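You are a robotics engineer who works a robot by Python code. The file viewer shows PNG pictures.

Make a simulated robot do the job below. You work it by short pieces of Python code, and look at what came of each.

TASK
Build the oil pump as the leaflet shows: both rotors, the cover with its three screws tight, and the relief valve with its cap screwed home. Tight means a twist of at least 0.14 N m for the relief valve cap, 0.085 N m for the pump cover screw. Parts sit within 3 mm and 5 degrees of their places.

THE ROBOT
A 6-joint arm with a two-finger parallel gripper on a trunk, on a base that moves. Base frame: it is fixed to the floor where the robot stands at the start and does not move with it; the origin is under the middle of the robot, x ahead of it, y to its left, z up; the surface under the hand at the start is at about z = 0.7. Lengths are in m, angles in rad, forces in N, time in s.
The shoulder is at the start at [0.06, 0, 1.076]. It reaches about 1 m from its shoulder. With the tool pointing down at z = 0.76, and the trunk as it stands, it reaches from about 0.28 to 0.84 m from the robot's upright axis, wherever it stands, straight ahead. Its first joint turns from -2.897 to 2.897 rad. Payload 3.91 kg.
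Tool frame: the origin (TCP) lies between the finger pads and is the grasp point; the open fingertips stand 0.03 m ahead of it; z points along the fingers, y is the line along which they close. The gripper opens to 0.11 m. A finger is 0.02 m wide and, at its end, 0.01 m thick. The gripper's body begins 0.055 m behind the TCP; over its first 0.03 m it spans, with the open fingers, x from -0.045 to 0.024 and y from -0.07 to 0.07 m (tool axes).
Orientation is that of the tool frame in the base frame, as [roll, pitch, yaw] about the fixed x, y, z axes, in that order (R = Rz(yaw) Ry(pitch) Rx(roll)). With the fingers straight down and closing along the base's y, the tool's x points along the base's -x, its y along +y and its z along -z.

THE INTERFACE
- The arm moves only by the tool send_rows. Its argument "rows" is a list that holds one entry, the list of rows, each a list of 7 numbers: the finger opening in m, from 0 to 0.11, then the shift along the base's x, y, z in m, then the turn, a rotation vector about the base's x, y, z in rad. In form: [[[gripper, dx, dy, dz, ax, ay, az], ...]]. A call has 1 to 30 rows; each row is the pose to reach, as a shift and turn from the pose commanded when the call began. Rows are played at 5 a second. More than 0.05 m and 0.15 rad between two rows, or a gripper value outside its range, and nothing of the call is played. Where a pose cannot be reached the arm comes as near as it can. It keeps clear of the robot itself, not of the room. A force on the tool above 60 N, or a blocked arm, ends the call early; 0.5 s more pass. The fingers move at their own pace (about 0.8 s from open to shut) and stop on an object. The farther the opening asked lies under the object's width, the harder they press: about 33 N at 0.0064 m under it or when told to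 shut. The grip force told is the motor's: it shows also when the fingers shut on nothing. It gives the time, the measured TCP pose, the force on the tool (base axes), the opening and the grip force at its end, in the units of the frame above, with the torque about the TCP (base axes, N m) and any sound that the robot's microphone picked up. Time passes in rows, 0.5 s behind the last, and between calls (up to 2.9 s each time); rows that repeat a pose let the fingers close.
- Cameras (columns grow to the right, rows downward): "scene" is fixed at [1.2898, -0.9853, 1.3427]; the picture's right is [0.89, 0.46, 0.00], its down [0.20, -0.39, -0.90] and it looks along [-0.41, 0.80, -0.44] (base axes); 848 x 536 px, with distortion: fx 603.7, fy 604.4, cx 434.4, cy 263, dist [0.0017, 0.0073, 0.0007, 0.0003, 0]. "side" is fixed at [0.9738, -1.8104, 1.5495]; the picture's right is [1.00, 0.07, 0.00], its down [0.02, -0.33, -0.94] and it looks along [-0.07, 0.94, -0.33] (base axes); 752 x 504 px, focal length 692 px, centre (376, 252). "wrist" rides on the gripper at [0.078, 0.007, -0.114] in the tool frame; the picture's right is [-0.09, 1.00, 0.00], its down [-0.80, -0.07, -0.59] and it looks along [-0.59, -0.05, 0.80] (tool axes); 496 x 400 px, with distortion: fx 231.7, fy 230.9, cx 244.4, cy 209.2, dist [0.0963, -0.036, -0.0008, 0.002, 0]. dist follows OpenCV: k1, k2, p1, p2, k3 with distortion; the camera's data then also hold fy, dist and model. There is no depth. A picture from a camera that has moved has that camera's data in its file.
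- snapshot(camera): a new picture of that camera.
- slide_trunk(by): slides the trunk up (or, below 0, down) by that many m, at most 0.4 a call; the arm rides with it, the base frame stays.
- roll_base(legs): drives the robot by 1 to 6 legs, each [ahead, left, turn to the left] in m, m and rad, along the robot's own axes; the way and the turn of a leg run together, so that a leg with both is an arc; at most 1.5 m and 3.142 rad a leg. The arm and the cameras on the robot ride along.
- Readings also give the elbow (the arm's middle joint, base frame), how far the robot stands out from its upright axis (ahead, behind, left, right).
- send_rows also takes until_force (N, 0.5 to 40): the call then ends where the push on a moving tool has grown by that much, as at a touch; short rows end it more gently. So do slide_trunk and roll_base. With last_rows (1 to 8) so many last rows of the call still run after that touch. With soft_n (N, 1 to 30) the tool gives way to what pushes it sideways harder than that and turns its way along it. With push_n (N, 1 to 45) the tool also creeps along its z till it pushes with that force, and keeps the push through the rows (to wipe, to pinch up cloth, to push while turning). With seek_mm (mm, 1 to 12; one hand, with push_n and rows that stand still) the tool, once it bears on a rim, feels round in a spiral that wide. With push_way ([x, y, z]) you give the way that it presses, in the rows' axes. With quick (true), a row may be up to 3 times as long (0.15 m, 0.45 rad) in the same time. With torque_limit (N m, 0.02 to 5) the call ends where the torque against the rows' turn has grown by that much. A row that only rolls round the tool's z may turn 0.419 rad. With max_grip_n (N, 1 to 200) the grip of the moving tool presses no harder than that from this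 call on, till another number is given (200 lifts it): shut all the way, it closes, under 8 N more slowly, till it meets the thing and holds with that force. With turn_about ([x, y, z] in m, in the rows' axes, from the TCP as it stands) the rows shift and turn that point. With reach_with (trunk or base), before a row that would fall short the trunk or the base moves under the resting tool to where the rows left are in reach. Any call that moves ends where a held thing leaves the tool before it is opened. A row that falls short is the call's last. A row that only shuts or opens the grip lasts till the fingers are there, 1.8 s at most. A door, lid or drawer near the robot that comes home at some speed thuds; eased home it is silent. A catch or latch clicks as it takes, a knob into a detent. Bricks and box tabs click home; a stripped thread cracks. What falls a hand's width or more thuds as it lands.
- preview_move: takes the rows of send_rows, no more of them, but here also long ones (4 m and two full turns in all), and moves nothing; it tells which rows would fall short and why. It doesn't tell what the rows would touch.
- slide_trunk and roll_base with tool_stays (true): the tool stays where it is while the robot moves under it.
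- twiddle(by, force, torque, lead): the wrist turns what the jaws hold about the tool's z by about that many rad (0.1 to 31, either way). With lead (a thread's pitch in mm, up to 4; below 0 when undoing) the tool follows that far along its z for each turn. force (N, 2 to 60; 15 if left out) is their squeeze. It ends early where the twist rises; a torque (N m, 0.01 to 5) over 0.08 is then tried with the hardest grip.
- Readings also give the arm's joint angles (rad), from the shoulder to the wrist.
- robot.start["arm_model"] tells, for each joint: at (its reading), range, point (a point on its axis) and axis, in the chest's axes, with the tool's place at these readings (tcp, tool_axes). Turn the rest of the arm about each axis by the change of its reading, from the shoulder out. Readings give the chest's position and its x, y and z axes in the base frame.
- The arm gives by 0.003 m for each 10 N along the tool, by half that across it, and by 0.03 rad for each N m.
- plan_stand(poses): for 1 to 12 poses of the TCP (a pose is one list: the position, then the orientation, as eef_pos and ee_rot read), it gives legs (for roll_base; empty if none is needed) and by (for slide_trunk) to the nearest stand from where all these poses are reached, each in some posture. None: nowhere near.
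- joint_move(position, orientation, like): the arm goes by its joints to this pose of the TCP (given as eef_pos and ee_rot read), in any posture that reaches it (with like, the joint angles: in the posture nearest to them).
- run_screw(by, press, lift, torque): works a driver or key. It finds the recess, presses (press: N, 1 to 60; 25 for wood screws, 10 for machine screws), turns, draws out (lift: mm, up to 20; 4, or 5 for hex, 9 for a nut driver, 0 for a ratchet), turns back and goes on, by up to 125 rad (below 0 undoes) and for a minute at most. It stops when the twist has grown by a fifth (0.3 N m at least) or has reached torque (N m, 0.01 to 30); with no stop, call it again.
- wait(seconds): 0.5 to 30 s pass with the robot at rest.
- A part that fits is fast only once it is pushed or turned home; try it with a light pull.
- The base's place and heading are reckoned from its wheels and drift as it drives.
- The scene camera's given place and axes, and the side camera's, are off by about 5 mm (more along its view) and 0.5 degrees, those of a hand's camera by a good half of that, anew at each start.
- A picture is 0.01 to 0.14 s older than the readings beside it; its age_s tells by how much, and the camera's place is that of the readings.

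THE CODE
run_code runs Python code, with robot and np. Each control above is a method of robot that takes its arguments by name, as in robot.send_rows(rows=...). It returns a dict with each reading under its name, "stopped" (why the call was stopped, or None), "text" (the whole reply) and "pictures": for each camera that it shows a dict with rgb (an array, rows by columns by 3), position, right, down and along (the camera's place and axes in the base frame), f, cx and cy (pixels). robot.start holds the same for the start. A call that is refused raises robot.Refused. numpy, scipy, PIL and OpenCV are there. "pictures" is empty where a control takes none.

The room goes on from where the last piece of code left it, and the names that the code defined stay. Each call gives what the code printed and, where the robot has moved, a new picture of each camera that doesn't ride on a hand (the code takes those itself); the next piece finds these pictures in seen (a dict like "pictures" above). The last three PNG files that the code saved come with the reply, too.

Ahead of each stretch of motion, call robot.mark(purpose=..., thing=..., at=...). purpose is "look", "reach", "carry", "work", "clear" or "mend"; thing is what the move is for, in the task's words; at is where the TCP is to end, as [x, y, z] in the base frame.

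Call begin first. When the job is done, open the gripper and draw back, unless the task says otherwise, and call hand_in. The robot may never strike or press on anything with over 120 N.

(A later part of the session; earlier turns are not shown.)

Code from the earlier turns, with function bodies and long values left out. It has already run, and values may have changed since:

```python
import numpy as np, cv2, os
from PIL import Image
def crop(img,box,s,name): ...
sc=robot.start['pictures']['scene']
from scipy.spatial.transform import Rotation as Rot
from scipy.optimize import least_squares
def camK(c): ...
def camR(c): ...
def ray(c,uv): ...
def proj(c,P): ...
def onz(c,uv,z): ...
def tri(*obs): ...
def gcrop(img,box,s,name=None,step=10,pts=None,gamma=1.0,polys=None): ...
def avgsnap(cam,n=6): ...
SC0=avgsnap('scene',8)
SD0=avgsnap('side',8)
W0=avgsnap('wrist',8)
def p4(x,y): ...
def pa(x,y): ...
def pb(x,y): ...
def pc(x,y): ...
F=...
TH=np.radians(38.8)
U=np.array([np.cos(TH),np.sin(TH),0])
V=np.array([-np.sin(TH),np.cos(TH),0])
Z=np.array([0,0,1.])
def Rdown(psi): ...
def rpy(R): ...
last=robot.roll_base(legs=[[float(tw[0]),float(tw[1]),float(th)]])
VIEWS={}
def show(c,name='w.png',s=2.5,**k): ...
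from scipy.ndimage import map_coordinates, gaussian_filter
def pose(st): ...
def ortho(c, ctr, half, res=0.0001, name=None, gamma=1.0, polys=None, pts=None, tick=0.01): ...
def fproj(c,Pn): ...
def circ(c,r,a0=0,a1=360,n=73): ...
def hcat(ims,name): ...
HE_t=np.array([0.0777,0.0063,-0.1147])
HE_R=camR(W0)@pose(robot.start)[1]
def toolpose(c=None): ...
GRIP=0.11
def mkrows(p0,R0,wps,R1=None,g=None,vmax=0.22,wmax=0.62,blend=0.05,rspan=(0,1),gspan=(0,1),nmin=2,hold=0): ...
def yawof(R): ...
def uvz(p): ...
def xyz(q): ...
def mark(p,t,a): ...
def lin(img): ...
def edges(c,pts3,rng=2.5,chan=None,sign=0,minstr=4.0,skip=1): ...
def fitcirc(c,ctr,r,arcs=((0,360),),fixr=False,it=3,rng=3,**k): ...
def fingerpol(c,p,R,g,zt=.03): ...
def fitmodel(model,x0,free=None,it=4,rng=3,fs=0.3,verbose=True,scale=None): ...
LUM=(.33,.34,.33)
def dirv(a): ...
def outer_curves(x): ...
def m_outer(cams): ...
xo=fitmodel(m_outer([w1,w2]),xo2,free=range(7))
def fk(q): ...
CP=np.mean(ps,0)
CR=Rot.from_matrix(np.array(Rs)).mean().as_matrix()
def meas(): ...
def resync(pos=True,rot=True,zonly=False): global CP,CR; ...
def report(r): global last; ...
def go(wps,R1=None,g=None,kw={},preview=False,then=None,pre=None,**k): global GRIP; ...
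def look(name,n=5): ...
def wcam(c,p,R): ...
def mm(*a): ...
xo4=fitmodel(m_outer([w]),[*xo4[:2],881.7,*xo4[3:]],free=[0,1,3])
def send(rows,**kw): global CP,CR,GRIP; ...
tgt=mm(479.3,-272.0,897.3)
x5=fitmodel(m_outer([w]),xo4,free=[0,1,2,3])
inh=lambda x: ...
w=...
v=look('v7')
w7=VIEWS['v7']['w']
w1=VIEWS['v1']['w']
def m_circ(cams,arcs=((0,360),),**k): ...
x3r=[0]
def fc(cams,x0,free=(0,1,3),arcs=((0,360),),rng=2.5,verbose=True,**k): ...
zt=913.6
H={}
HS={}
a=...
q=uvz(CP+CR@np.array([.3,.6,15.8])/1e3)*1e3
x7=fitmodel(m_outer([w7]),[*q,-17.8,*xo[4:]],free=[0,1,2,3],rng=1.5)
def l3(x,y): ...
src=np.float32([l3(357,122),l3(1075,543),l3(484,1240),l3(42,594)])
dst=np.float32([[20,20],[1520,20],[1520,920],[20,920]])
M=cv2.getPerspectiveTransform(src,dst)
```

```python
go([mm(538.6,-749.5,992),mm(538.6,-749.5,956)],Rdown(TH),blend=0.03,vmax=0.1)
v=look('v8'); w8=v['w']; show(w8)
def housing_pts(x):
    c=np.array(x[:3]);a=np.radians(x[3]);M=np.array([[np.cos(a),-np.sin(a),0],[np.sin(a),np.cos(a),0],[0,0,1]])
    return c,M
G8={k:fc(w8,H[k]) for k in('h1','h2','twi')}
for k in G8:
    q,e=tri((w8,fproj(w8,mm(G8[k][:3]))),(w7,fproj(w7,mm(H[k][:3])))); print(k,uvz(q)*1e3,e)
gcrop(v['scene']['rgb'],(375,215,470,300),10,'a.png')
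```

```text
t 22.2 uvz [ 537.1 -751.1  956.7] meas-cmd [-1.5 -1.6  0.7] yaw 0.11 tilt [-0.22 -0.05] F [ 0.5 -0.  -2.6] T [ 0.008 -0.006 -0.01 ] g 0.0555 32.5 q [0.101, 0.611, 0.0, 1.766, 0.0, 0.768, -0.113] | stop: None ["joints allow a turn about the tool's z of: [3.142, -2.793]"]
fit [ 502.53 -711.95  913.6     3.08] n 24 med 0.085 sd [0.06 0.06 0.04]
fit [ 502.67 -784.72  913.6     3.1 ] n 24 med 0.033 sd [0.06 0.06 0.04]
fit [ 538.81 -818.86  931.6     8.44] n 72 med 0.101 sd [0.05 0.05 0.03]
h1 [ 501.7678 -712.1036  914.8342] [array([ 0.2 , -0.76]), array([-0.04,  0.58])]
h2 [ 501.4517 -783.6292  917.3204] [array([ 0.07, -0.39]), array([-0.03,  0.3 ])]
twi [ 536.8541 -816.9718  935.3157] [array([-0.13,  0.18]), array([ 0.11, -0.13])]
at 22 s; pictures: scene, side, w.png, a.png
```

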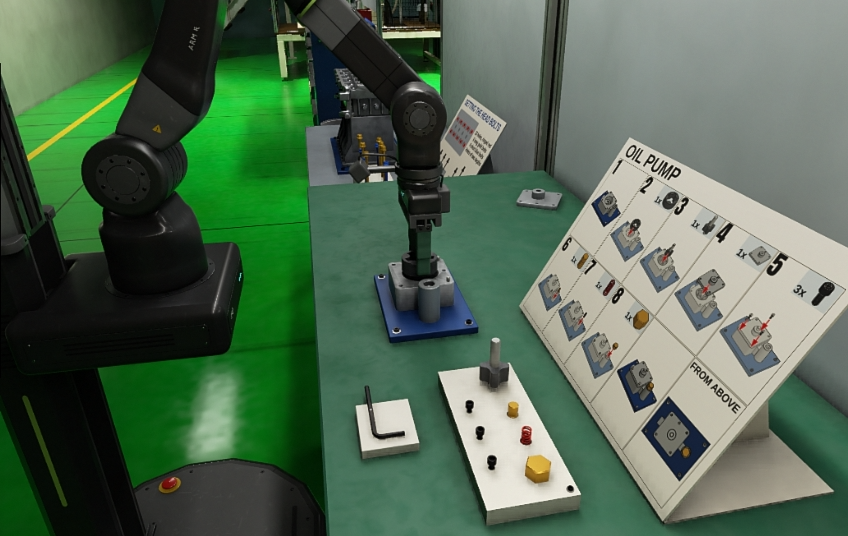

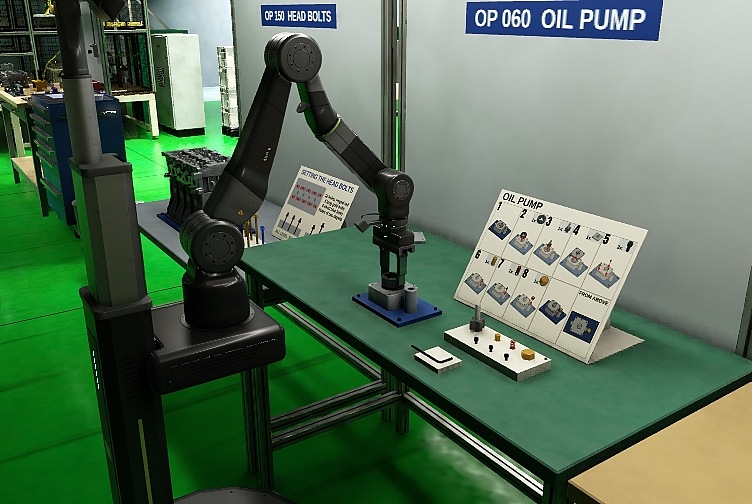

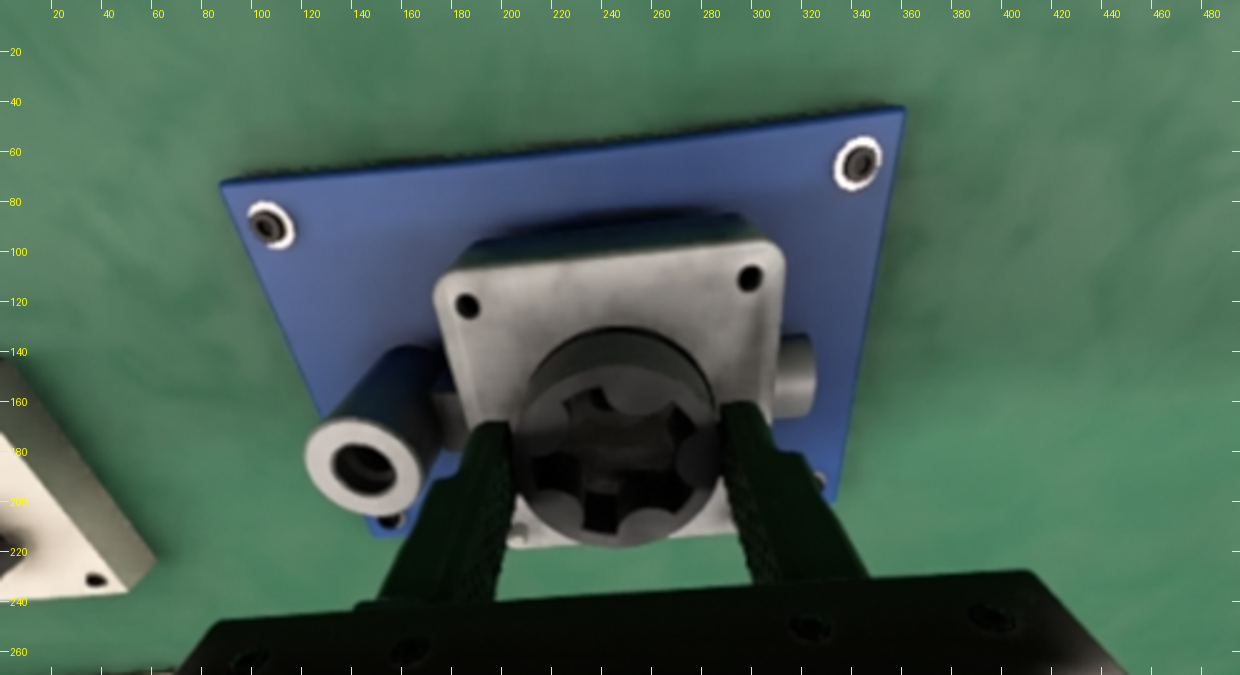

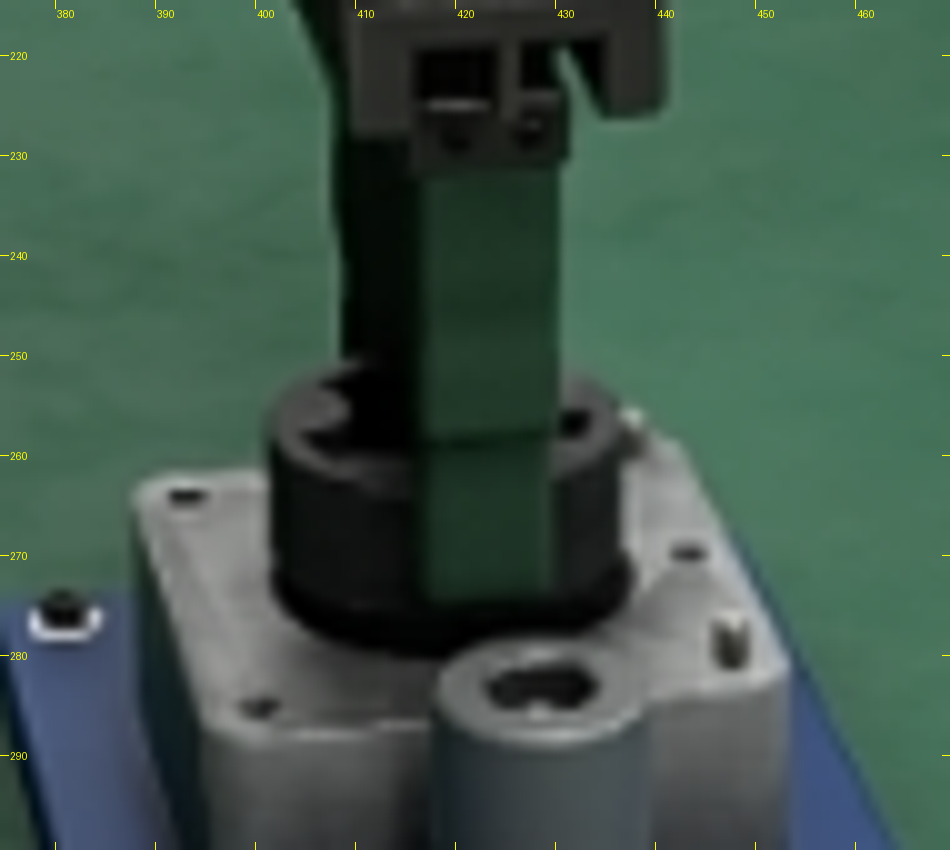

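```python
go([mm(539.5,-748.9,952.5),mm(539.5,-748.9,944.3)],vmax=0.01,blend=0.001,kw=dict(until_force=6))
v=look('v9'); w=v['w']
G9={k:fc(w,H[k]) for k in('h1','h2','twi')}
q=uvz(CP+CR@np.array([.3,.6,15.8])/1e3)*1e3
x9=fitmodel(m_outer([w]),[*q,-17.8,*xo[4:]],free=[0,1,2,3],rng=1.5); print('in hand',inh(x9))
hcat([gcrop(v['scene']['rgb'],(385,230,460,300),9,gamma=.6),gcrop(w['rgb'],(180,110,315,235),5,gamma=.6)],'a.png')
```

```text
t 24.3 uvz [ 538.7 -749.8  943.8] meas-cmd [-0.8 -0.9 -0.5] yaw 0.06 tilt [-0.25  0.02] F [-0.1 -0.3 -2.7] T [-0.013 -0.016  0.   ] g 0.0555 32.9 q [0.101, 0.639, 0.0, 1.77, 0.0, 0.738, -0.112] | stop: None ["joints allow a turn about the tool's z of: [3.142, -2.793]"]
fit [ 502.08 -711.87  913.6     3.15] n 24 med 0.057 sd [0.05 0.06 0.04]
fit [ 502.31 -784.75  913.6     3.15] n 24 med 0.04 sd [0.05 0.06 0.04]
fit [ 538.6  -819.07  931.6     8.47] n 68 med 0.108 sd [0.05 0.05 0.04]
fit [ 539.3  -748.26  928.45  -18.02   24.71    9.61   22.36   27.  ] n 112 med 0.14 sd [0.15 0.04 0.26 0.13]
in hand [ 0.2   0.64 15.85]
at 24 s; pictures: scene, side, a.png
```

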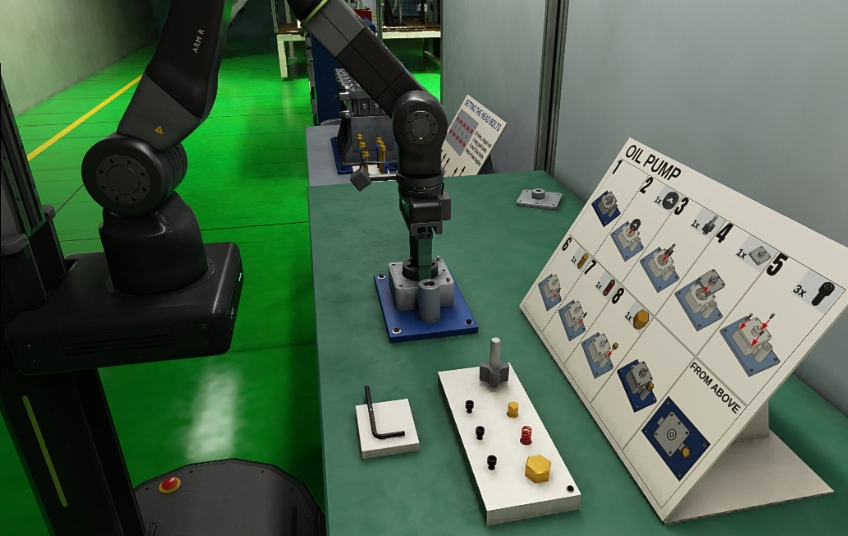

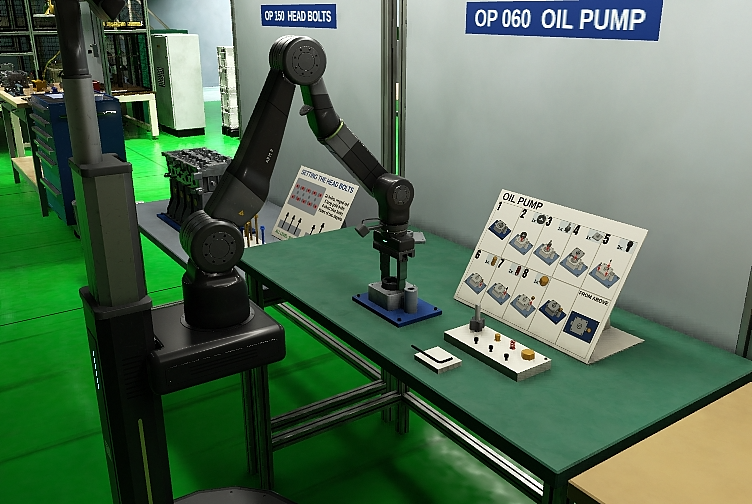

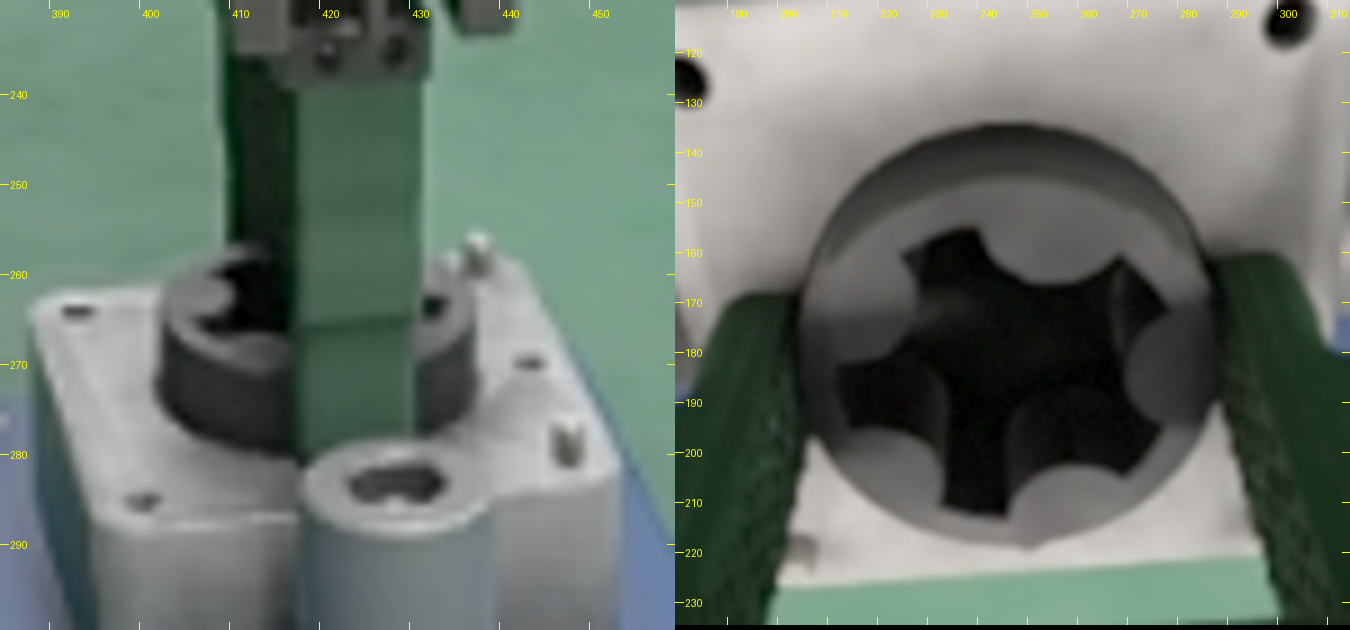

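```python
mark('clear','outer rotor',CP)
send([[0.064,0,0,0,0,0,0]])
v=look('v10'); w=v['w']
x10=fitmodel(m_outer([w]),[539,-748.3,913.3,-18,*xo[4:]],free=[0,1,2,3],rng=3)
hcat([gcrop(v['scene']['rgb'],(385,230,460,300),9,gamma=.6),gcrop(w['rgb'],(180,110,315,235),5,gamma=.6,polys=[fproj(w,q) for q in outer_curves(x10)])],'a.png')
for k,uv in (('shaft',F['shaft'][0]),):
    for z in (.945,.95,.955,.96): print(z,uvz(onz(sc,uv,z)))
print(uvz(tri((sc,p4(719,531)),(w8,(62.3,224)))[0]),tri((sc,p4(719,531)),(w8,(62.3,224)),(w7,(35.7,194.5))))
```

```text
t 25.1 uvz [ 538.9 -750.5  942.9] meas-cmd [-0.6 -1.6 -1.4] yaw 0.16 tilt [ 0.24 -0.12] F [-0.1 -0.2  0.6] T [ 0.036 -0.003 -0.02 ] g 0.0643 0.1 q [0.099, 0.637, 0.0, 1.775, -0.002, 0.724, -0.11] | stop: None ['mean force: [0.11, 0.03, -1.04]', "joints allow a turn about the tool's z of: [3.142, -2.793]"]
fit [ 539.28 -748.4   913.    -17.81   24.71    9.61   22.36   27.  ] n 114 med 0.15 sd [0.17 0.05 0.32 0.13]
0.945 [ 0.579  -0.9986  0.945 ]
0.95 [ 0.5766 -1.0058  0.95  ]
0.955 [ 0.5742 -1.0131  0.955 ]
0.96 [ 0.5718 -1.0204  0.96  ]
[ 0.6125 -0.9531  0.8733] (array([ 1.0741, -0.3596,  0.8733]), [array([-2.61,  1.76]), array([0.13, 2.61]), array([0.66, 1.01])])
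at 25 s; pictures: scene, side, a.png
```

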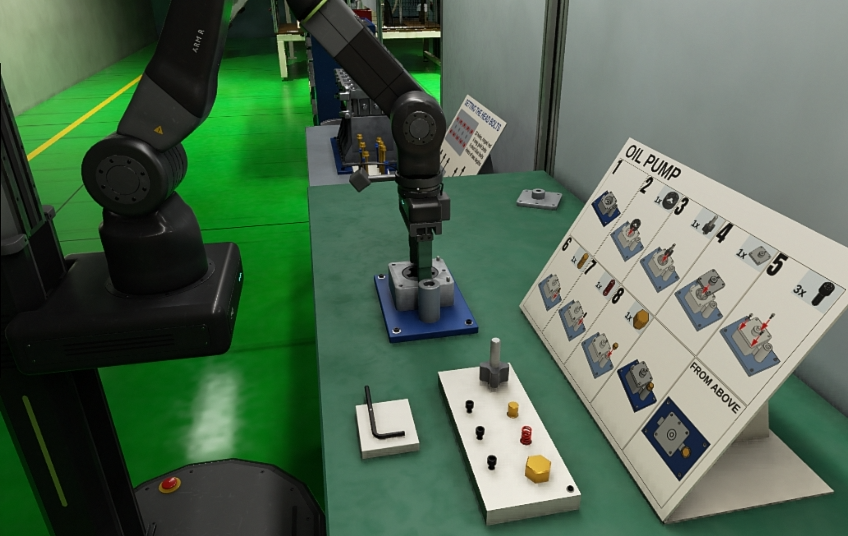

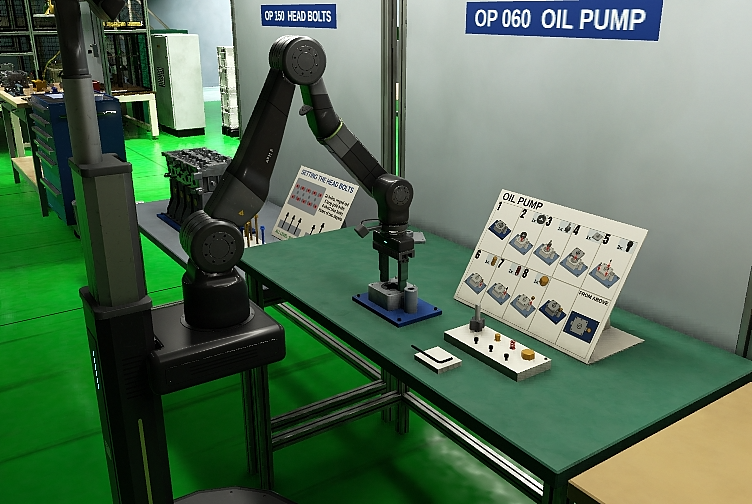

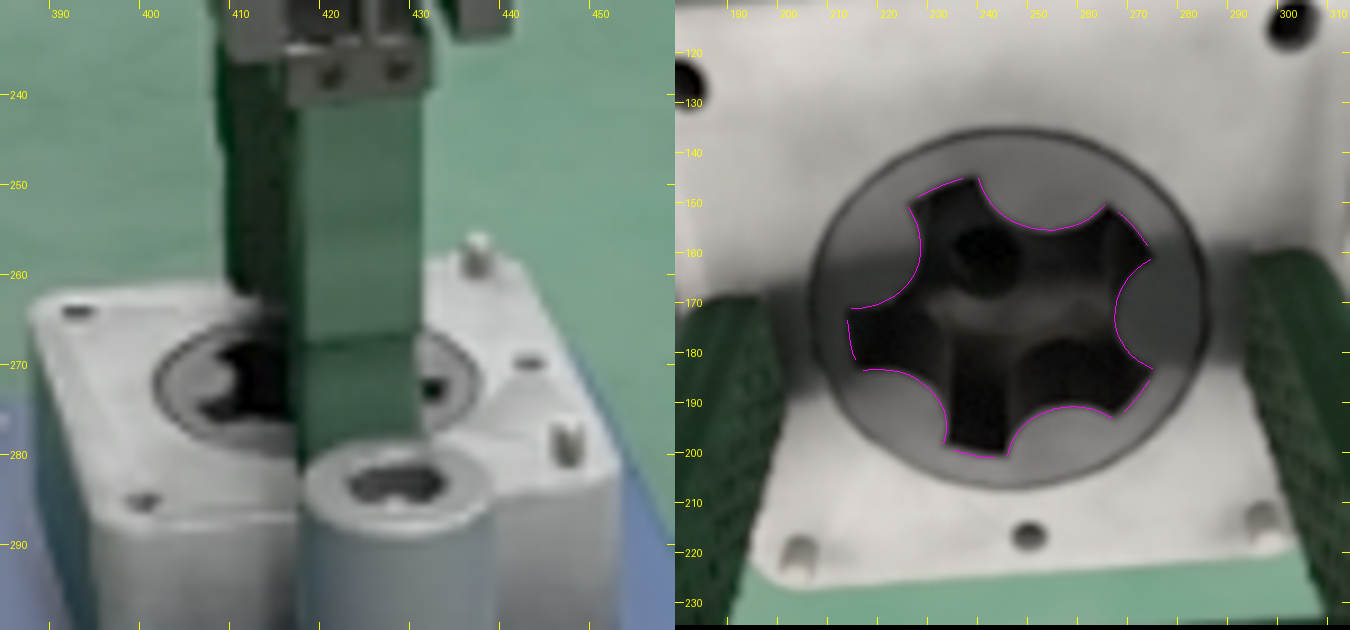

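```python
w10=w
G10={k:fc(w,H[k]) for k in('h1','h2','h3','twi')}
G10['sh']=fc(w,[539,-751.8,893.3,5.8],minstr=1)
mark('reach','inner rotor',mm(581,-1002,955))
go([CP+0.075*Z,mm(581,-1002,1012)],Rdown(TH),g=0.04,blend=0.045,gspan=(0.1,1))
v=look('v11'); w11=v['w']; show(w11)
ortho(w11,mm(560,-1050,882),0.12,res=0.0002,name='b.png')
gcrop(SC0['rgb'],(455,328,565,492),7,'a.png')
```

```text
fit [ 502.46 -711.49  913.6     3.17] n 24 med 0.04 sd [0.05 0.06 0.04]
fit [ 502.65 -784.97  913.6     3.17] n 24 med 0.097 sd [0.06 0.06 0.04]
fit [ 576.67 -748.04  913.6     2.93] n 24 med 0.038 sd [0.09 0.08 0.06]
fit [ 539.11 -819.47  931.6     8.5 ] n 72 med 0.133 sd [0.06 0.05 0.04]
fit [ 538.47 -751.45  893.3     6.14] n 21 med 0.098 sd [0.1  0.11 0.07]
t 28.5 uvz [  581.5 -1002.4  1011.7] meas-cmd [ 0.5 -0.4 -0.3] yaw 0.16 tilt [-0.31  0.2 ] F [0.3 0.3 0.2] T [ 0.022 -0.005  0.03 ] g 0.0394 0.1 q [0.553, 0.791, 0.0, 1.211, 0.002, 1.145, -0.565] | stop: None ["joints allow a turn about the tool's z of: [3.491, -2.443]"]
at 29 s; pictures: scene, side, w.png, b.png, a.png
```

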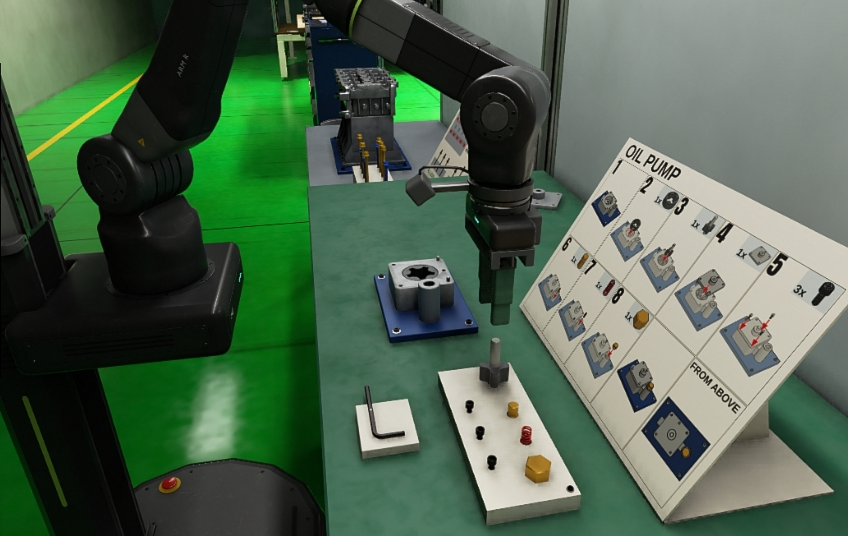

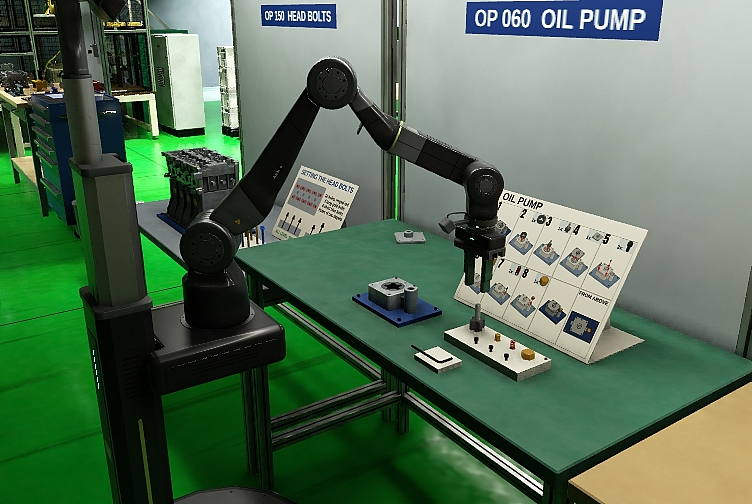

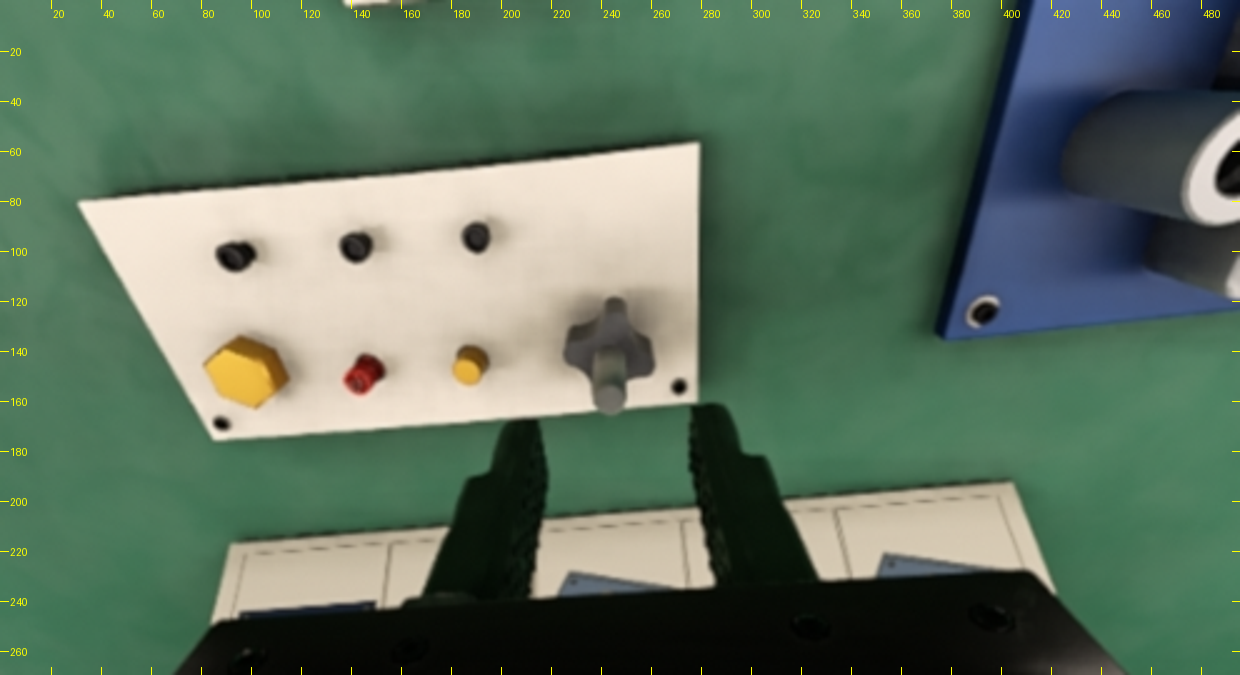

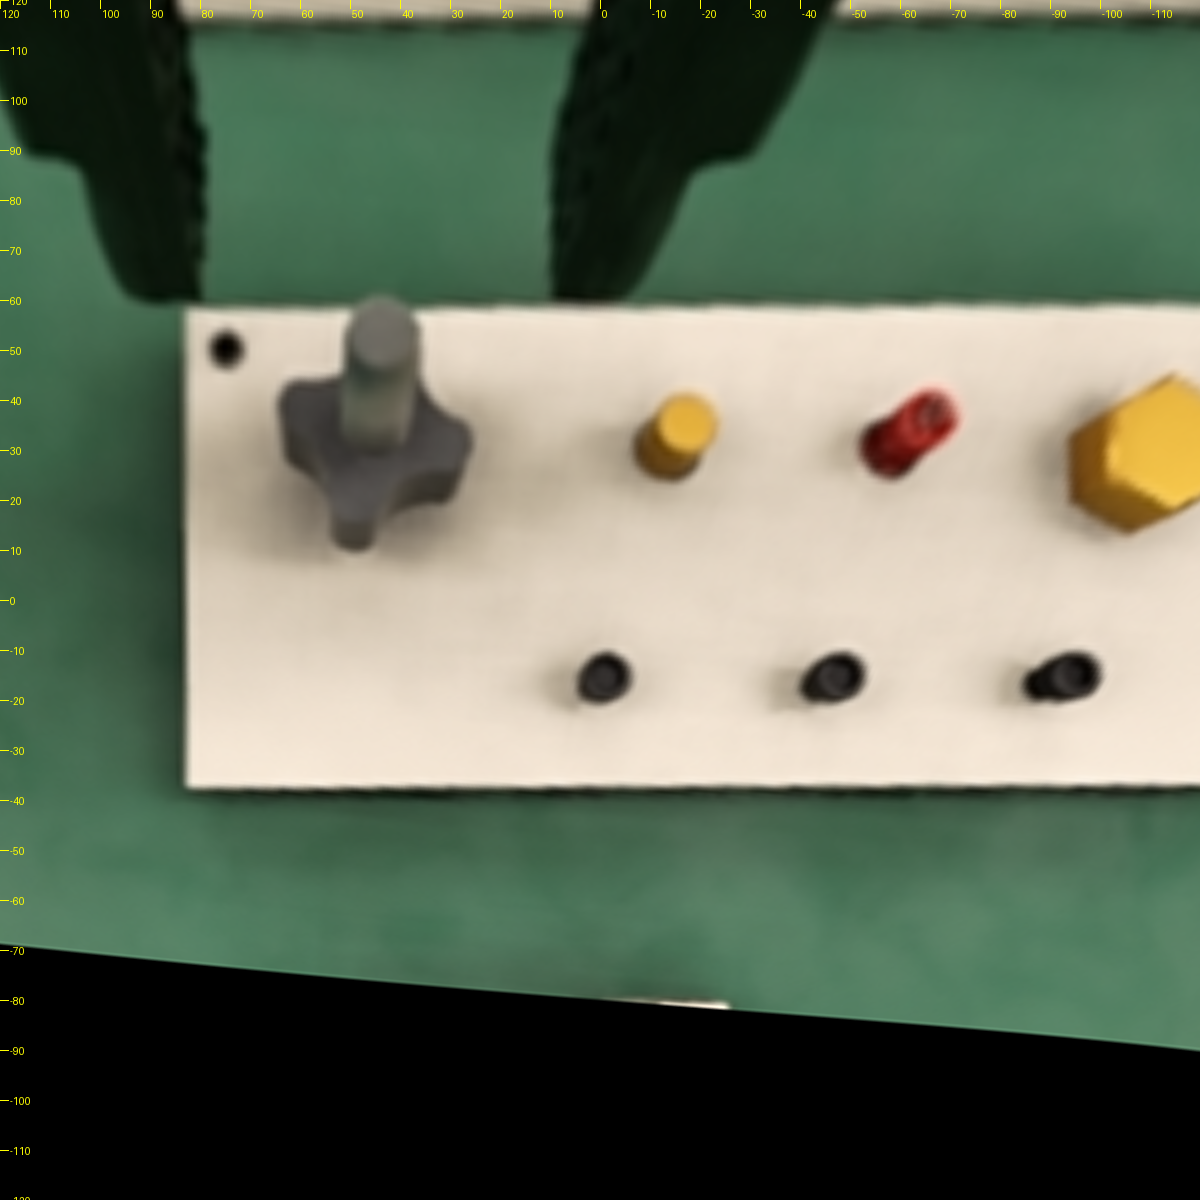

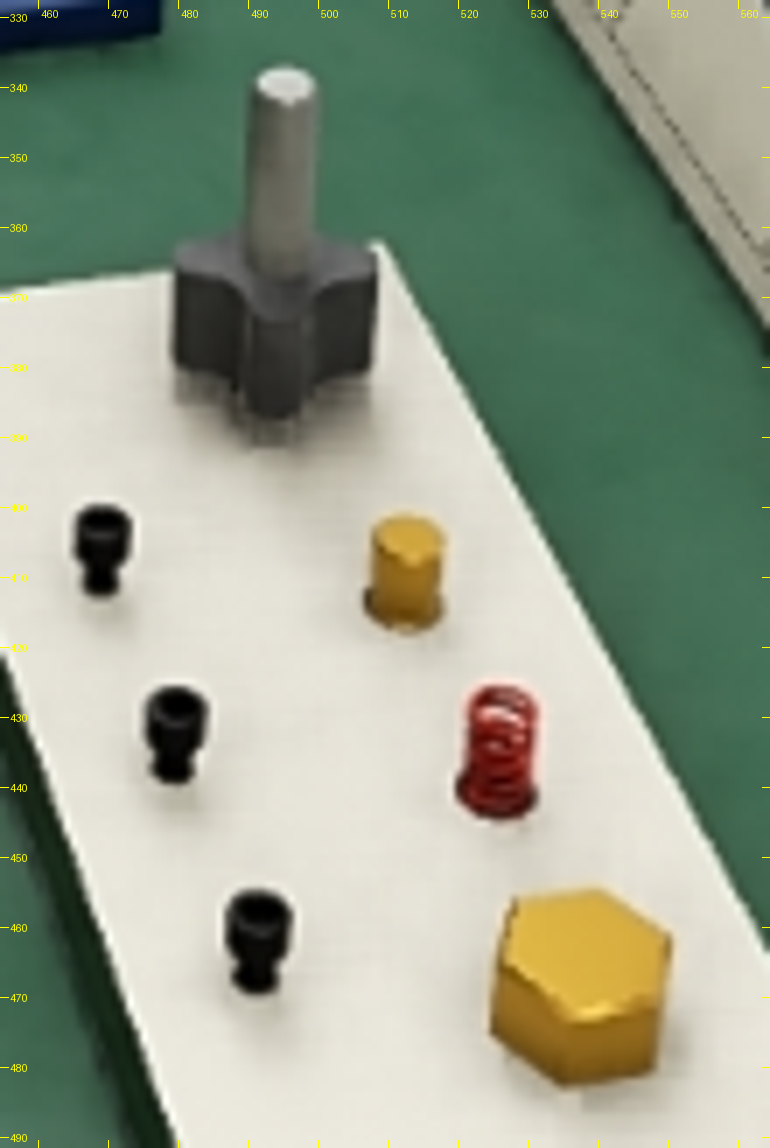

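```python
OBS={}; PT={}
def add(name,view,uv,sig=0.2): OBS[(name,view)]=(np.array(uv,float),sig)
def cam0(view): return SC0 if view=='sc' else SD0 if view=='sd' else VIEWS[view]['w']
def addc(name,view,uv=None,z=None,r=3,x0=None,c=None,sig=0.2,free=(0,1,3),**k):
    c=c or cam0(view)
    if x0 is None: x0=[*(uvz(onz(c,uv,z/1e3))*1e3),r]
    a=fc(c,x0,verbose=False,free=free,**k); add(name,view,fproj(c,mm(a[:3])),sig); print(name,view,a.round(2)); return a
for vw,G in (('v7',H),('v8',G8),('v9',G9),('v10',G10)):
    for k in G:
        if k!='tw': add(k,vw,fproj(VIEWS[vw]['w'],mm(G[k][:3])),0.15)
for k in HS: add(k,'sc',HS[k],0.15)
addc('h1','v1',(7.8,142.8),913.6,rng=1.5,sig=.3)
for vw,x0,nm in (('v1',xo,'oA'),('v2',xo,'oA'),('v4',xo4,'oB')):
    c=VIEWS[vw]['w']; x=fitmodel(m_outer([c]),x0,free=[0,1,2,3],verbose=False); add(nm,vw,fproj(c,mm(x[:3])),.15)
def corner(c,q,d1,d2,l=(3,30),rng=2.5,chan=(1,0,0)):
    L=[]
    for d in (d1,d2):
        pts=q+np.linspace(l[0],l[1],25)[:,None]*d/1e3
        E=edges(c,pts,rng=rng,chan=chan); vx,vy,x0,y0=cv2.fitLine(E[:,:2].astype(np.float32),cv2.DIST_HUBER,0.2,.01,.01).ravel()
        L.append(np.cross([x0,y0,1],[x0+vx,y0+vy,1]))
    X=np.cross(*L); return X[:2]/X[2]
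for nm,d1,d2,uw,us in (('trFL',U,-V,(279.3,56),F['trFL']),('trFR',U,V,(31,80.3),F['trFR']),('trBR',-U,V,(85,175.3),F['trBR'])):
    for vw,uv in (('v11',uw),('sc',us[0]),('sd',us[1])):
        c=cam0(vw); q=corner(c,onz(c,uv,.882),d1,d2,l=(4,50),rng=2); add(nm,vw,q,.3); print(nm,vw,q.round(2),np.round(uv,1))
for vw,uv in (('v11',(279,160)),('v8',(50.5,236)),('v7',(25,203))):
    c=cam0(vw); q=corner(c,onz(c,uv,.882),-U,-V,l=(4,30),rng=2); add('trBL',vw,q,.4); print(vw,q)
addc('tb','v11',(271.3,154),883,3.3);addc('tb','v8',(37.8,231.5),883,3.3,sig=.3);addc('tb','v7',(13.5,198.5),883,3.3,sig=.3)
addc('shaft','sc',(495.3,339.6),948,5,rng=1.3);
addc('pl','sc',(512.8,404.6),898,5.5,rng=1.3,chan=None,minstr=2,sig=.3);addc('pl','v11',(186.5,147.3),898,5.5,rng=1.3,chan=None,sig=.3)
for k in ('bore','h1','h2','shaft','pl'): add(k,'sd',F[k][1],.5)
add('twi','sd',F['valve'][1],.4); add('oA','sd',F['outer'][1],.5); add('oA','sc',(356.3,190.8),.3)
for nm,d1,d2,obs in (('plFL',U,-V,(('v7',(252,43)),('v8',(361,42.5)),('v1',(47,112.5)),('sc',(373.6,275.2)))),('plFR',U,V,(('v7',(44,63)),('v8',(87.5,72.5)),('sc',(389.3,336.6)))),('plBR',-U,V,(('v7',(107,184)),('v11',(378,135)),('sc',(477.7,326.3))))):
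    for vw,uv in obs:
        c=cam0(vw); q=corner(c,onz(c,uv,.873),d1,d2,l=(3,22),rng=2,chan=(0,-.5,1)); add(nm,vw,q,.5); print(nm,vw,q.round(2),uv)
gcrop(w11['rgb'],(170,105,285,175),11,'a.png',gamma=.7)
def pert(c,x):
    c=dict(c); M=camR(c)@Rot.from_rotvec(x[3:6]*1e-3).as_matrix().T; c['position']=np.array(c['position'])+x[:3]*1e-3; c['right'],c['down'],c['along']=M; return c
def intr(c,x):
    c['f']=c['f']*(1+x[0]*1e-3); c['fy']=c.get('fy',c['f'])*(1+x[0]*1e-3); c['cx']=c['cx']+x[1]; c['cy']=c['cy']+x[2]; c['dist']=np.array(c.get('dist',np.zeros(5)))+[x[3]*1e-3,0,0,0,0]; return c
def wcal(c,p,R,he):
    c=dict(c); M=HE_R@Rot.from_rotvec(he[3:6]*1e-3).as_matrix().T@R.T; c['position']=p+R@(HE_t+he[:3]*1e-3); c['right'],c['down'],c['along']=M
    return intr(c,he[6:])
def prior_pose(vw):
    v=VIEWS[vw]; a=toolpose(v['wrist']); b=pose(v['st']); wt=[1,1,v.get('wcp',1.5)]
    return np.average([a[0],b[0],v['CP']],0,wt),Rot.from_matrix(np.array([a[1],b[1],v['CR']])).mean(wt).as_matrix()
PLANES=[['h1','h2','h3','bore'],['trFL','trFR','trBR','trBL'],['plFL','plFR','plBR'],['oA','oB']]
HAND=[]  # (uv, tool point mm, sigma mm)
def BA(si=1.0,verbose=True):
    global SC,SD,HE,PT,VP
    vs=sorted({v for n,v in OBS if v not in('sc','sd')}); ns=sorted({n for n,v in OBS if sum(m==n for m,_ in OBS)>1})
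    pp={v:prior_pose(v) for v in vs}
    X0=[PT[n] if n in PT else uvz(tri(*[(cam0(v),OBS[(m,v)][0]) for m,v in OBS if m==n])[0])*1e3 for n in ns]
    byv={v:[n for n in ns if (n,v) in OBS] for v in vs+['sc','sd']}
    def cams(x):
        C={'sc':intr(pert(SC0,x[:6]),x[6:10]),'sd':pert(SD0,x[10:16])}; he=x[16:26]; vp={}
        for i,v in enumerate(vs):
            d=x[26+6*i:32+6*i]; vp[v]=(pp[v][0]+d[:3]*1e-3,Rot.from_rotvec(d[3:]*1e-3).as_matrix()@pp[v][1]); C[v]=wcal(VIEWS[v]['wrist'],*vp[v],he)
        return C,vp
    n0=26+6*len(vs)
    sg=np.r_[[10,10,7,10,10,15],np.array([3,1.5,1.5,3])*si,[10,15,7,10,10,15],[2.5,2.5,3,5,5,5],np.array([3,1,1,3])*si,np.tile([.5,.5,.5,1.7,1.7,1.7],len(vs))]
    def res(x,det=False):
        C,_=cams(x); Xp=dict(zip(ns,x[n0:].reshape(-1,3))); r=[x[:n0]/sg]; D={}
        for v,l in byv.items():
            if not l: continue
            e=fproj(C[v],np.array([mm(Xp[n]) for n in l]))-np.array([OBS[(n,v)][0] for n in l]); D[v]=dict(zip(l,e.round(2).tolist()))
            e=(e/np.array([OBS[(n,v)][1] for n in l])[:,None]).ravel(); r.append(np.sign(e)*np.sqrt(4*np.log1p(e*e/4)))
        for pl in PLANES:
            z=np.array([Xp[n][2] for n in pl if n in Xp]); r.append((z-z.mean())/0.15)
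        ch=wcal(W0,np.zeros(3),np.eye(3),x[16:26])
        for uv,q,s in HAND:
            d=ray(ch,uv);o=ch['position']*1e3; s=np.array(s); t=((q-o)*d/s**2).sum()/(d*d/s**2).sum(); r.append((o+t*d-q)/s)
        return D if det else np.concatenate(r)
    s=least_squares(res,np.r_[np.zeros(n0),np.ravel(X0)],x_scale='jac',max_nfev=40)
    C,VP=cams(s.x); SC,SD,HE=C['sc'],C['sd'],s.x[16:26]; PT=dict(zip(ns,s.x[n0:].reshape(-1,3)))
    for v in vs: VIEWS[v]['c']=C[v]
    sdv=np.sqrt(np.diag(np.linalg.pinv(s.jac.T@s.jac)))
    print('cost',2*s.cost,'dof',len(s.fun)-len(s.x)); print('sc',s.x[:10].round(1),'sd',s.x[10:16].round(1));print('he',HE.round(2),sdv[16:26].round(2))
    if verbose:
        for i,v in enumerate(vs): print(v,'true-cmd',(uvz(VP[v][0]-VIEWS[v]['CP'])*1e3).round(2),np.degrees(uvz(Rot.from_matrix(VP[v][1]@VIEWS[v]['CR'].T).as_rotvec())).round(2))
        for n in ns: print(n,PT[n].round(2))
        for v,d in res(s.x,True).items(): print(v,{k:e for k,e in d.items() if np.abs(e).max()>0.5})
HAND.append((fproj(w7,mm(x7[:3])),np.array([0,0,16.]),[1.5,0.15,2]))
BA()
```

```text
h1 v1 [ 498.99 -709.22  913.6     2.91]
trFL v11 [279.13  56.37] [279.3  56. ]
trFL sc [437.31 371.48] [437.5 372. ]
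trFL sd [443.26 331.49] [443.5 331.5]
trFR v11 [29.83 80.16] [31.  80.3]
trFR sc [486.55 510.52] [486. 510.]
trFR sd [517.27 372.82] [516.5 372.7]
trBR v11 [ 85.02 175.8 ] [ 85.  175.3]
trBR sc [580.88 494.18] [580.2 493.2]
trBR sd [550.93 359.26] [550.8 359.2]
v11 [278.5645 160.445 ]
v8 [ 51.2147 236.6217]
v7 [ 25.1241 203.2763]
tb v11 [ 609.54 -975.44  883.      3.35]
tb v8 [ 608.52 -970.22  883.      3.58]
tb v7 [ 608.56 -972.5   883.      3.47]
shaft sc [  577.96 -1003.1    948.       4.75]
pl sc [  583.07 -1061.94   898.       6.04]
pl v11 [  589.47 -1062.91   898.       5.46]
plFL v7 [252.17  43.21] (252, 43)
plFL v8 [361.83  42.17] (361, 42.5)
plFL v1 [ 46.44 113.15] (47, 112.5)
plFL sc [374.24 274.92] (373.6, 275.2)
plFR v7 [43.52 63.87] (44, 63)
plFR v8 [86.89 73.09] (87.5, 72.5)
plFR sc [389.71 336.8 ] (389.3, 336.6)
plBR v7 [107.38 185.55] (107, 184)
plBR v11 [376.93 135.4 ] (378, 135)
plBR sc [477.48 326.63] (477.7, 326.3)
cost 19.251451701686516 dof 86
sc [11.3 -5.3  3.1 -1.1 -1.1  0.8 -0.7  0.1  0.  -0.1] sd [  2.6 -10.9   2.   -4.   -0.2   5.4]
he [ 0.1  -1.1   0.66 -0.52 -1.07 -1.84 -0.12 -0.3  -0.39 -0.19] [1.75 0.54 2.44 2.14 3.   1.62 2.67 0.81 0.79 2.37]
v1 true-cmd [-0.04  0.46  0.14] [-0.12 -0.06  0.11]
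v10 true-cmd [-0.54 -0.88 -1.05] [-0.06 -0.16  0.08]
v11 true-cmd [ 0.28 -0.15 -0.21] [0.14 0.19 0.09]
v2 true-cmd [ 0.28 -0.61 -0.16] [ 0.08  0.06 -0.02]
v4 true-cmd [-0.  0.  0.] [ 0. -0. -0.]
v7 true-cmd [ 0.35  0.23 -0.1 ] [0.01 0.2  0.02]
v8 true-cmd [-0.86 -0.79  0.37] [-0.04  0.11  0.04]
v9 true-cmd [-0.34 -0.83 -0.18] [0.01 0.15 0.03]
bore [ 539.52 -749.76  911.01]
h1 [ 502.4  -713.04  910.98]
h2 [ 502.81 -786.98  911.01]
h3 [ 577.67 -749.56  910.97]
oA [ 479.78 -254.48  879.48]
pl [  591.66 -1064.64   892.62]
plBR [ 605.69 -860.82  869.73]
plFL [ 474.09 -665.92  869.7 ]
plFR [ 475.37 -861.24  869.7 ]
sh [ 539.6  -753.18  889.32]
shaft [  586.84 -1002.8    941.96]
tb [ 611.04 -975.46  879.78]
trBL [ 619.55 -967.16  879.11]
trBR [  620.77 -1191.65   879.14]
trFL [ 522.74 -967.76  879.08]
trFR [  524.25 -1192.31   879.07]
twi [ 539.85 -821.81  928.93]
v1 {}
v10 {}
v11 {}
v2 {}
v7 {'plBR': [0.05, -0.79]}
v8 {}
v9 {}
sc {}
sd {}
at 29 s; pictures: a.png
```

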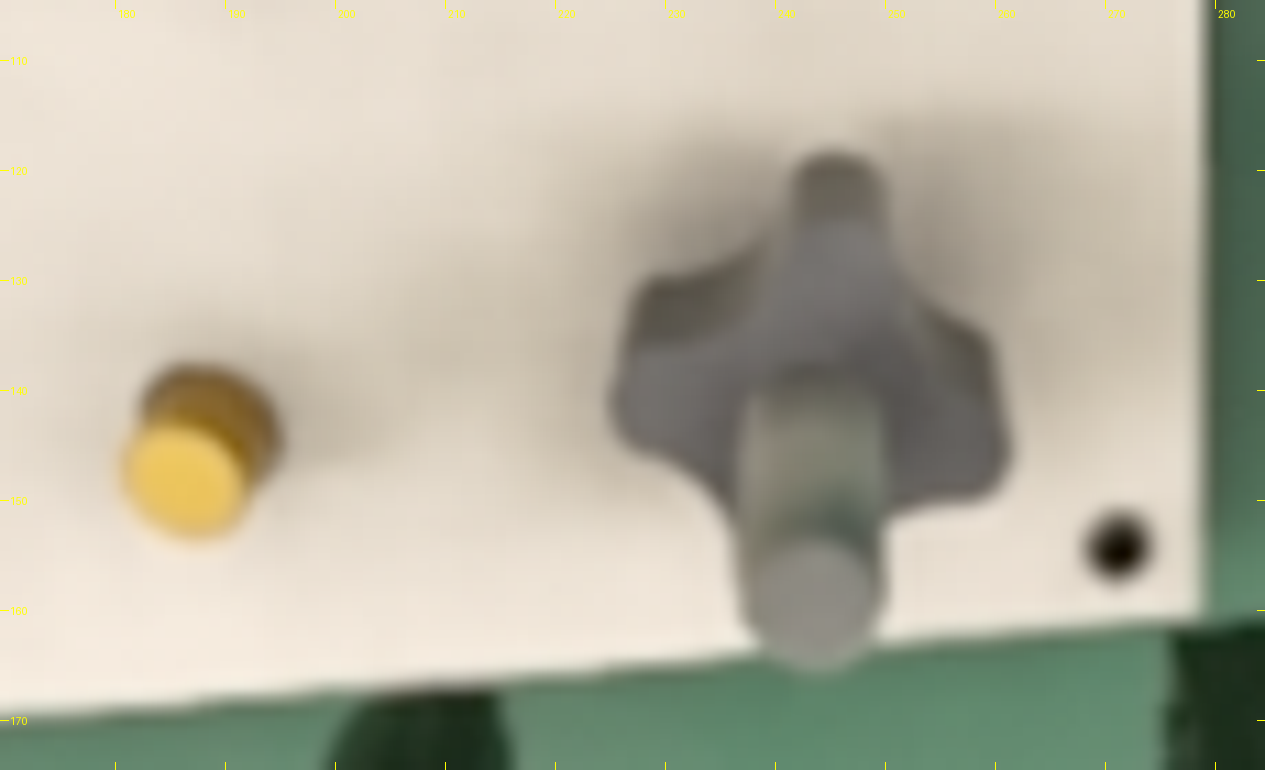

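```python
def look(name,n=5):
    v={'st':{k:x for k,x in last.items() if k!='pictures'},'CP':CP.copy(),'CR':CR.copy()}
    for c in ('wrist','scene','side'): v[c]=avgsnap(c,n)
    VIEWS[name]=v
    v['w']=wcal(v['wrist'],CP,CR,HE)
    for a,b,C in (('s','scene',SC),('d','side',SD)):
        v[a]={k:x for k,x in C.items() if k!='_sp'}; v[a]['rgb']=v[b]['rgb']
    return v
c11=VIEWS['v11']['c']
a=addc('shaft','v11',(243.3,159.4),942,5,rng=1.2,minstr=2,c=c11,sig=.25)
BA(verbose=False); print(PT['shaft'])
def inner_prof(ph,rho,e=3.4,R=24.7,n=120):
    t=np.linspace(0,2*np.pi,n,endpoint=False)
    z=R*np.exp(1j*t)+e*np.exp(5j*t); dz=1j*R*np.exp(1j*t)+5j*e*np.exp(5j*t); nn=-1j*dz/np.abs(dz)
    z=(z-rho*nn)*np.exp(1j*np.radians(ph)); nn=nn*np.exp(1j*np.radians(ph))
    return np.c_[z.real,z.imag,0*t],np.c_[nn.real,nn.imag,0*t]
B=np.array([U,V,Z])
def runs(mask,mn=3):
    idx=np.where(mask)[0]
    return [r for r in np.split(idx,np.where(np.diff(idx)>1)[0]+1) if len(r)>=mn]
def silmask(c,solids,s=8):
    # solids: list of (top ring, bottom ring) in world; returns function giving depth inside silhouette in px
    allp=np.vstack([fproj(c,r) for so in solids for r in so]); o=allp.min(0)-4; sz=((allp.max(0)-o+4)*s).astype(int)
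    m=np.zeros((sz[1],sz[0]),np.uint8)
    for a,b in solids:
        A=np.round((fproj(c,a)-o)*s).astype(np.int32);Bq=np.round((fproj(c,b)-o)*s).astype(np.int32)
        cv2.fillPoly(m,[A],1);cv2.fillPoly(m,[Bq],1)
        for i in range(len(A)): cv2.fillConvexPoly(m,cv2.convexHull(np.array([A[i-1],A[i],Bq[i],Bq[i-1]])),1)
    dt=(cv2.distanceTransform(m,cv2.DIST_L2,3)-cv2.distanceTransform(1-m,cv2.DIST_L2,3))/s
    return lambda Pw:map_coordinates(dt,((fproj(c,Pw)-o)*s)[:,::-1].T,order=1,mode='constant',cval=-9)
def ring(r,z,n=48):
    t=np.linspace(0,2*np.pi,n,endpoint=False); return np.c_[r*np.cos(t),r*np.sin(t),z+0*t]
def place(x):
    M=Rot.from_rotvec(np.radians([-x[5],x[4],0])).as_matrix()@Rot.from_euler('z',x[3],degrees=True).as_matrix()
    return lambda L:((np.asarray(L,float)@M.T+x[:3])@B)/1e3
def cylsides(c,T,r,z0,z1,n=12):
    ax=T(np.c_[np.zeros((n,2)),np.linspace(z0,z1,n)]); d=np.cross(ax[-1]-ax[0],ax[n//2]-c['position']); d/=np.linalg.norm(d)
    return [ax+d*r/1e3,ax-d*r/1e3]
def inner_geom(x,c):
    # x: u,v,z of rotor top centre, phase, lean u, lean v, rho, shaft r, shaft len, height
    T=place(x); pr,_=inner_prof(0,x[6])
    sol=[(T(pr),T(pr-[0,0,x[9]])),(T(ring(x[7],x[8])),T(ring(x[7],0)))]
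    return sol,[sol[0][0],sol[0][1],sol[1][0]]+cylsides(c,T,x[7],1,x[8]-1)
def finger_solids(p,R,g):
    out=[]
    for s in(1,-1):
        q=lambda z,t:p+np.array([[.0105,s*g/2,z],[.0105,s*(g/2+t),z],[-.0105,s*(g/2+t),z],[-.0105,s*g/2,z]])@R.T
        out+= [(q(.03,.0125),q(.003,.0125)),(q(.003,.017),q(-.05,.02))]
    return out
def silfit(geom,cams,x0,free,occ=None,rng=2,chan=None,minstr=3,outer=2,extra=None):
    x=np.array(x0,float)
    for o in range(outer):
        sel=[]
        for c in cams:
            sol,cur=geom(x,c); f=silmask(c,sol); fo=silmask(c,occ,3) if occ else (lambda P_:-9+0*P_[:,0])
            sel.append([(i,r) for i,q in enumerate(cur) for r in runs(((f(q)<0.35)|(i in (extra or ())))&(fo(q)<-1.5))])
        def model(x):
            out=[]
            for c,sl in zip(cams,sel):
                cur=geom(x,c)[1]; out+=[(c,cur[i][r],dict(chan=chan,minstr=minstr)) for i,r in sl]
            return out
        x=fitmodel(model,x,free=free,rng=rng if o==0 else 1.25,it=3,verbose=o==outer-1)
    return x,model(x)
def overlay(c,cur,s=8,pad=8,gamma=.7):
    pl=[fproj(c,q) for cc,q,_ in cur if cc is c]; a=np.vstack(pl); lo=(a.min(0)-pad).astype(int);hi=(a.max(0)+pad).astype(int)
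    return gcrop(c['rgb'],(lo[0],lo[1],hi[0],hi[1]),s,polys=pl,gamma=gamma)
x0=[*(PT['shaft']-[0,0,36]),-10,0,0,10.3,5.5,35.5,20]
xi,cur=silfit(inner_geom,[c11,SC],x0,free=[0,1,2,3,4,5,6,7,8,9])
hcat([overlay(c11,cur,11),overlay(SC,cur,11)],'a.png')
```

```text
shaft v11 [  586.89 -1004.37   942.       5.34]
cost 19.760008808402596 dof 88
sc [11.4 -5.4  3.2 -1.2 -1.   0.8 -0.7  0.1  0.  -0.1] sd [  2.6 -11.2   2.5  -4.1  -0.1   5.3]
he [ 0.08 -1.09  0.74 -0.43 -1.15 -1.83 -0.08 -0.3  -0.39 -0.15] [1.75 0.54 2.43 2.14 2.98 1.62 2.67 0.81 0.79 2.37]
[  586.4326 -1004.3265   942.919 ]
fit [  586.2  -1004.5    906.95   -14.34    -0.28     0.04    10.25     5.97    35.28    21.48] n 275 med 0.093 sd [0.05 0.05 0.13 0.2  0.15 0.12 0.05 0.07 0.21 0.19]
at 29 s; pictures: a.png
```

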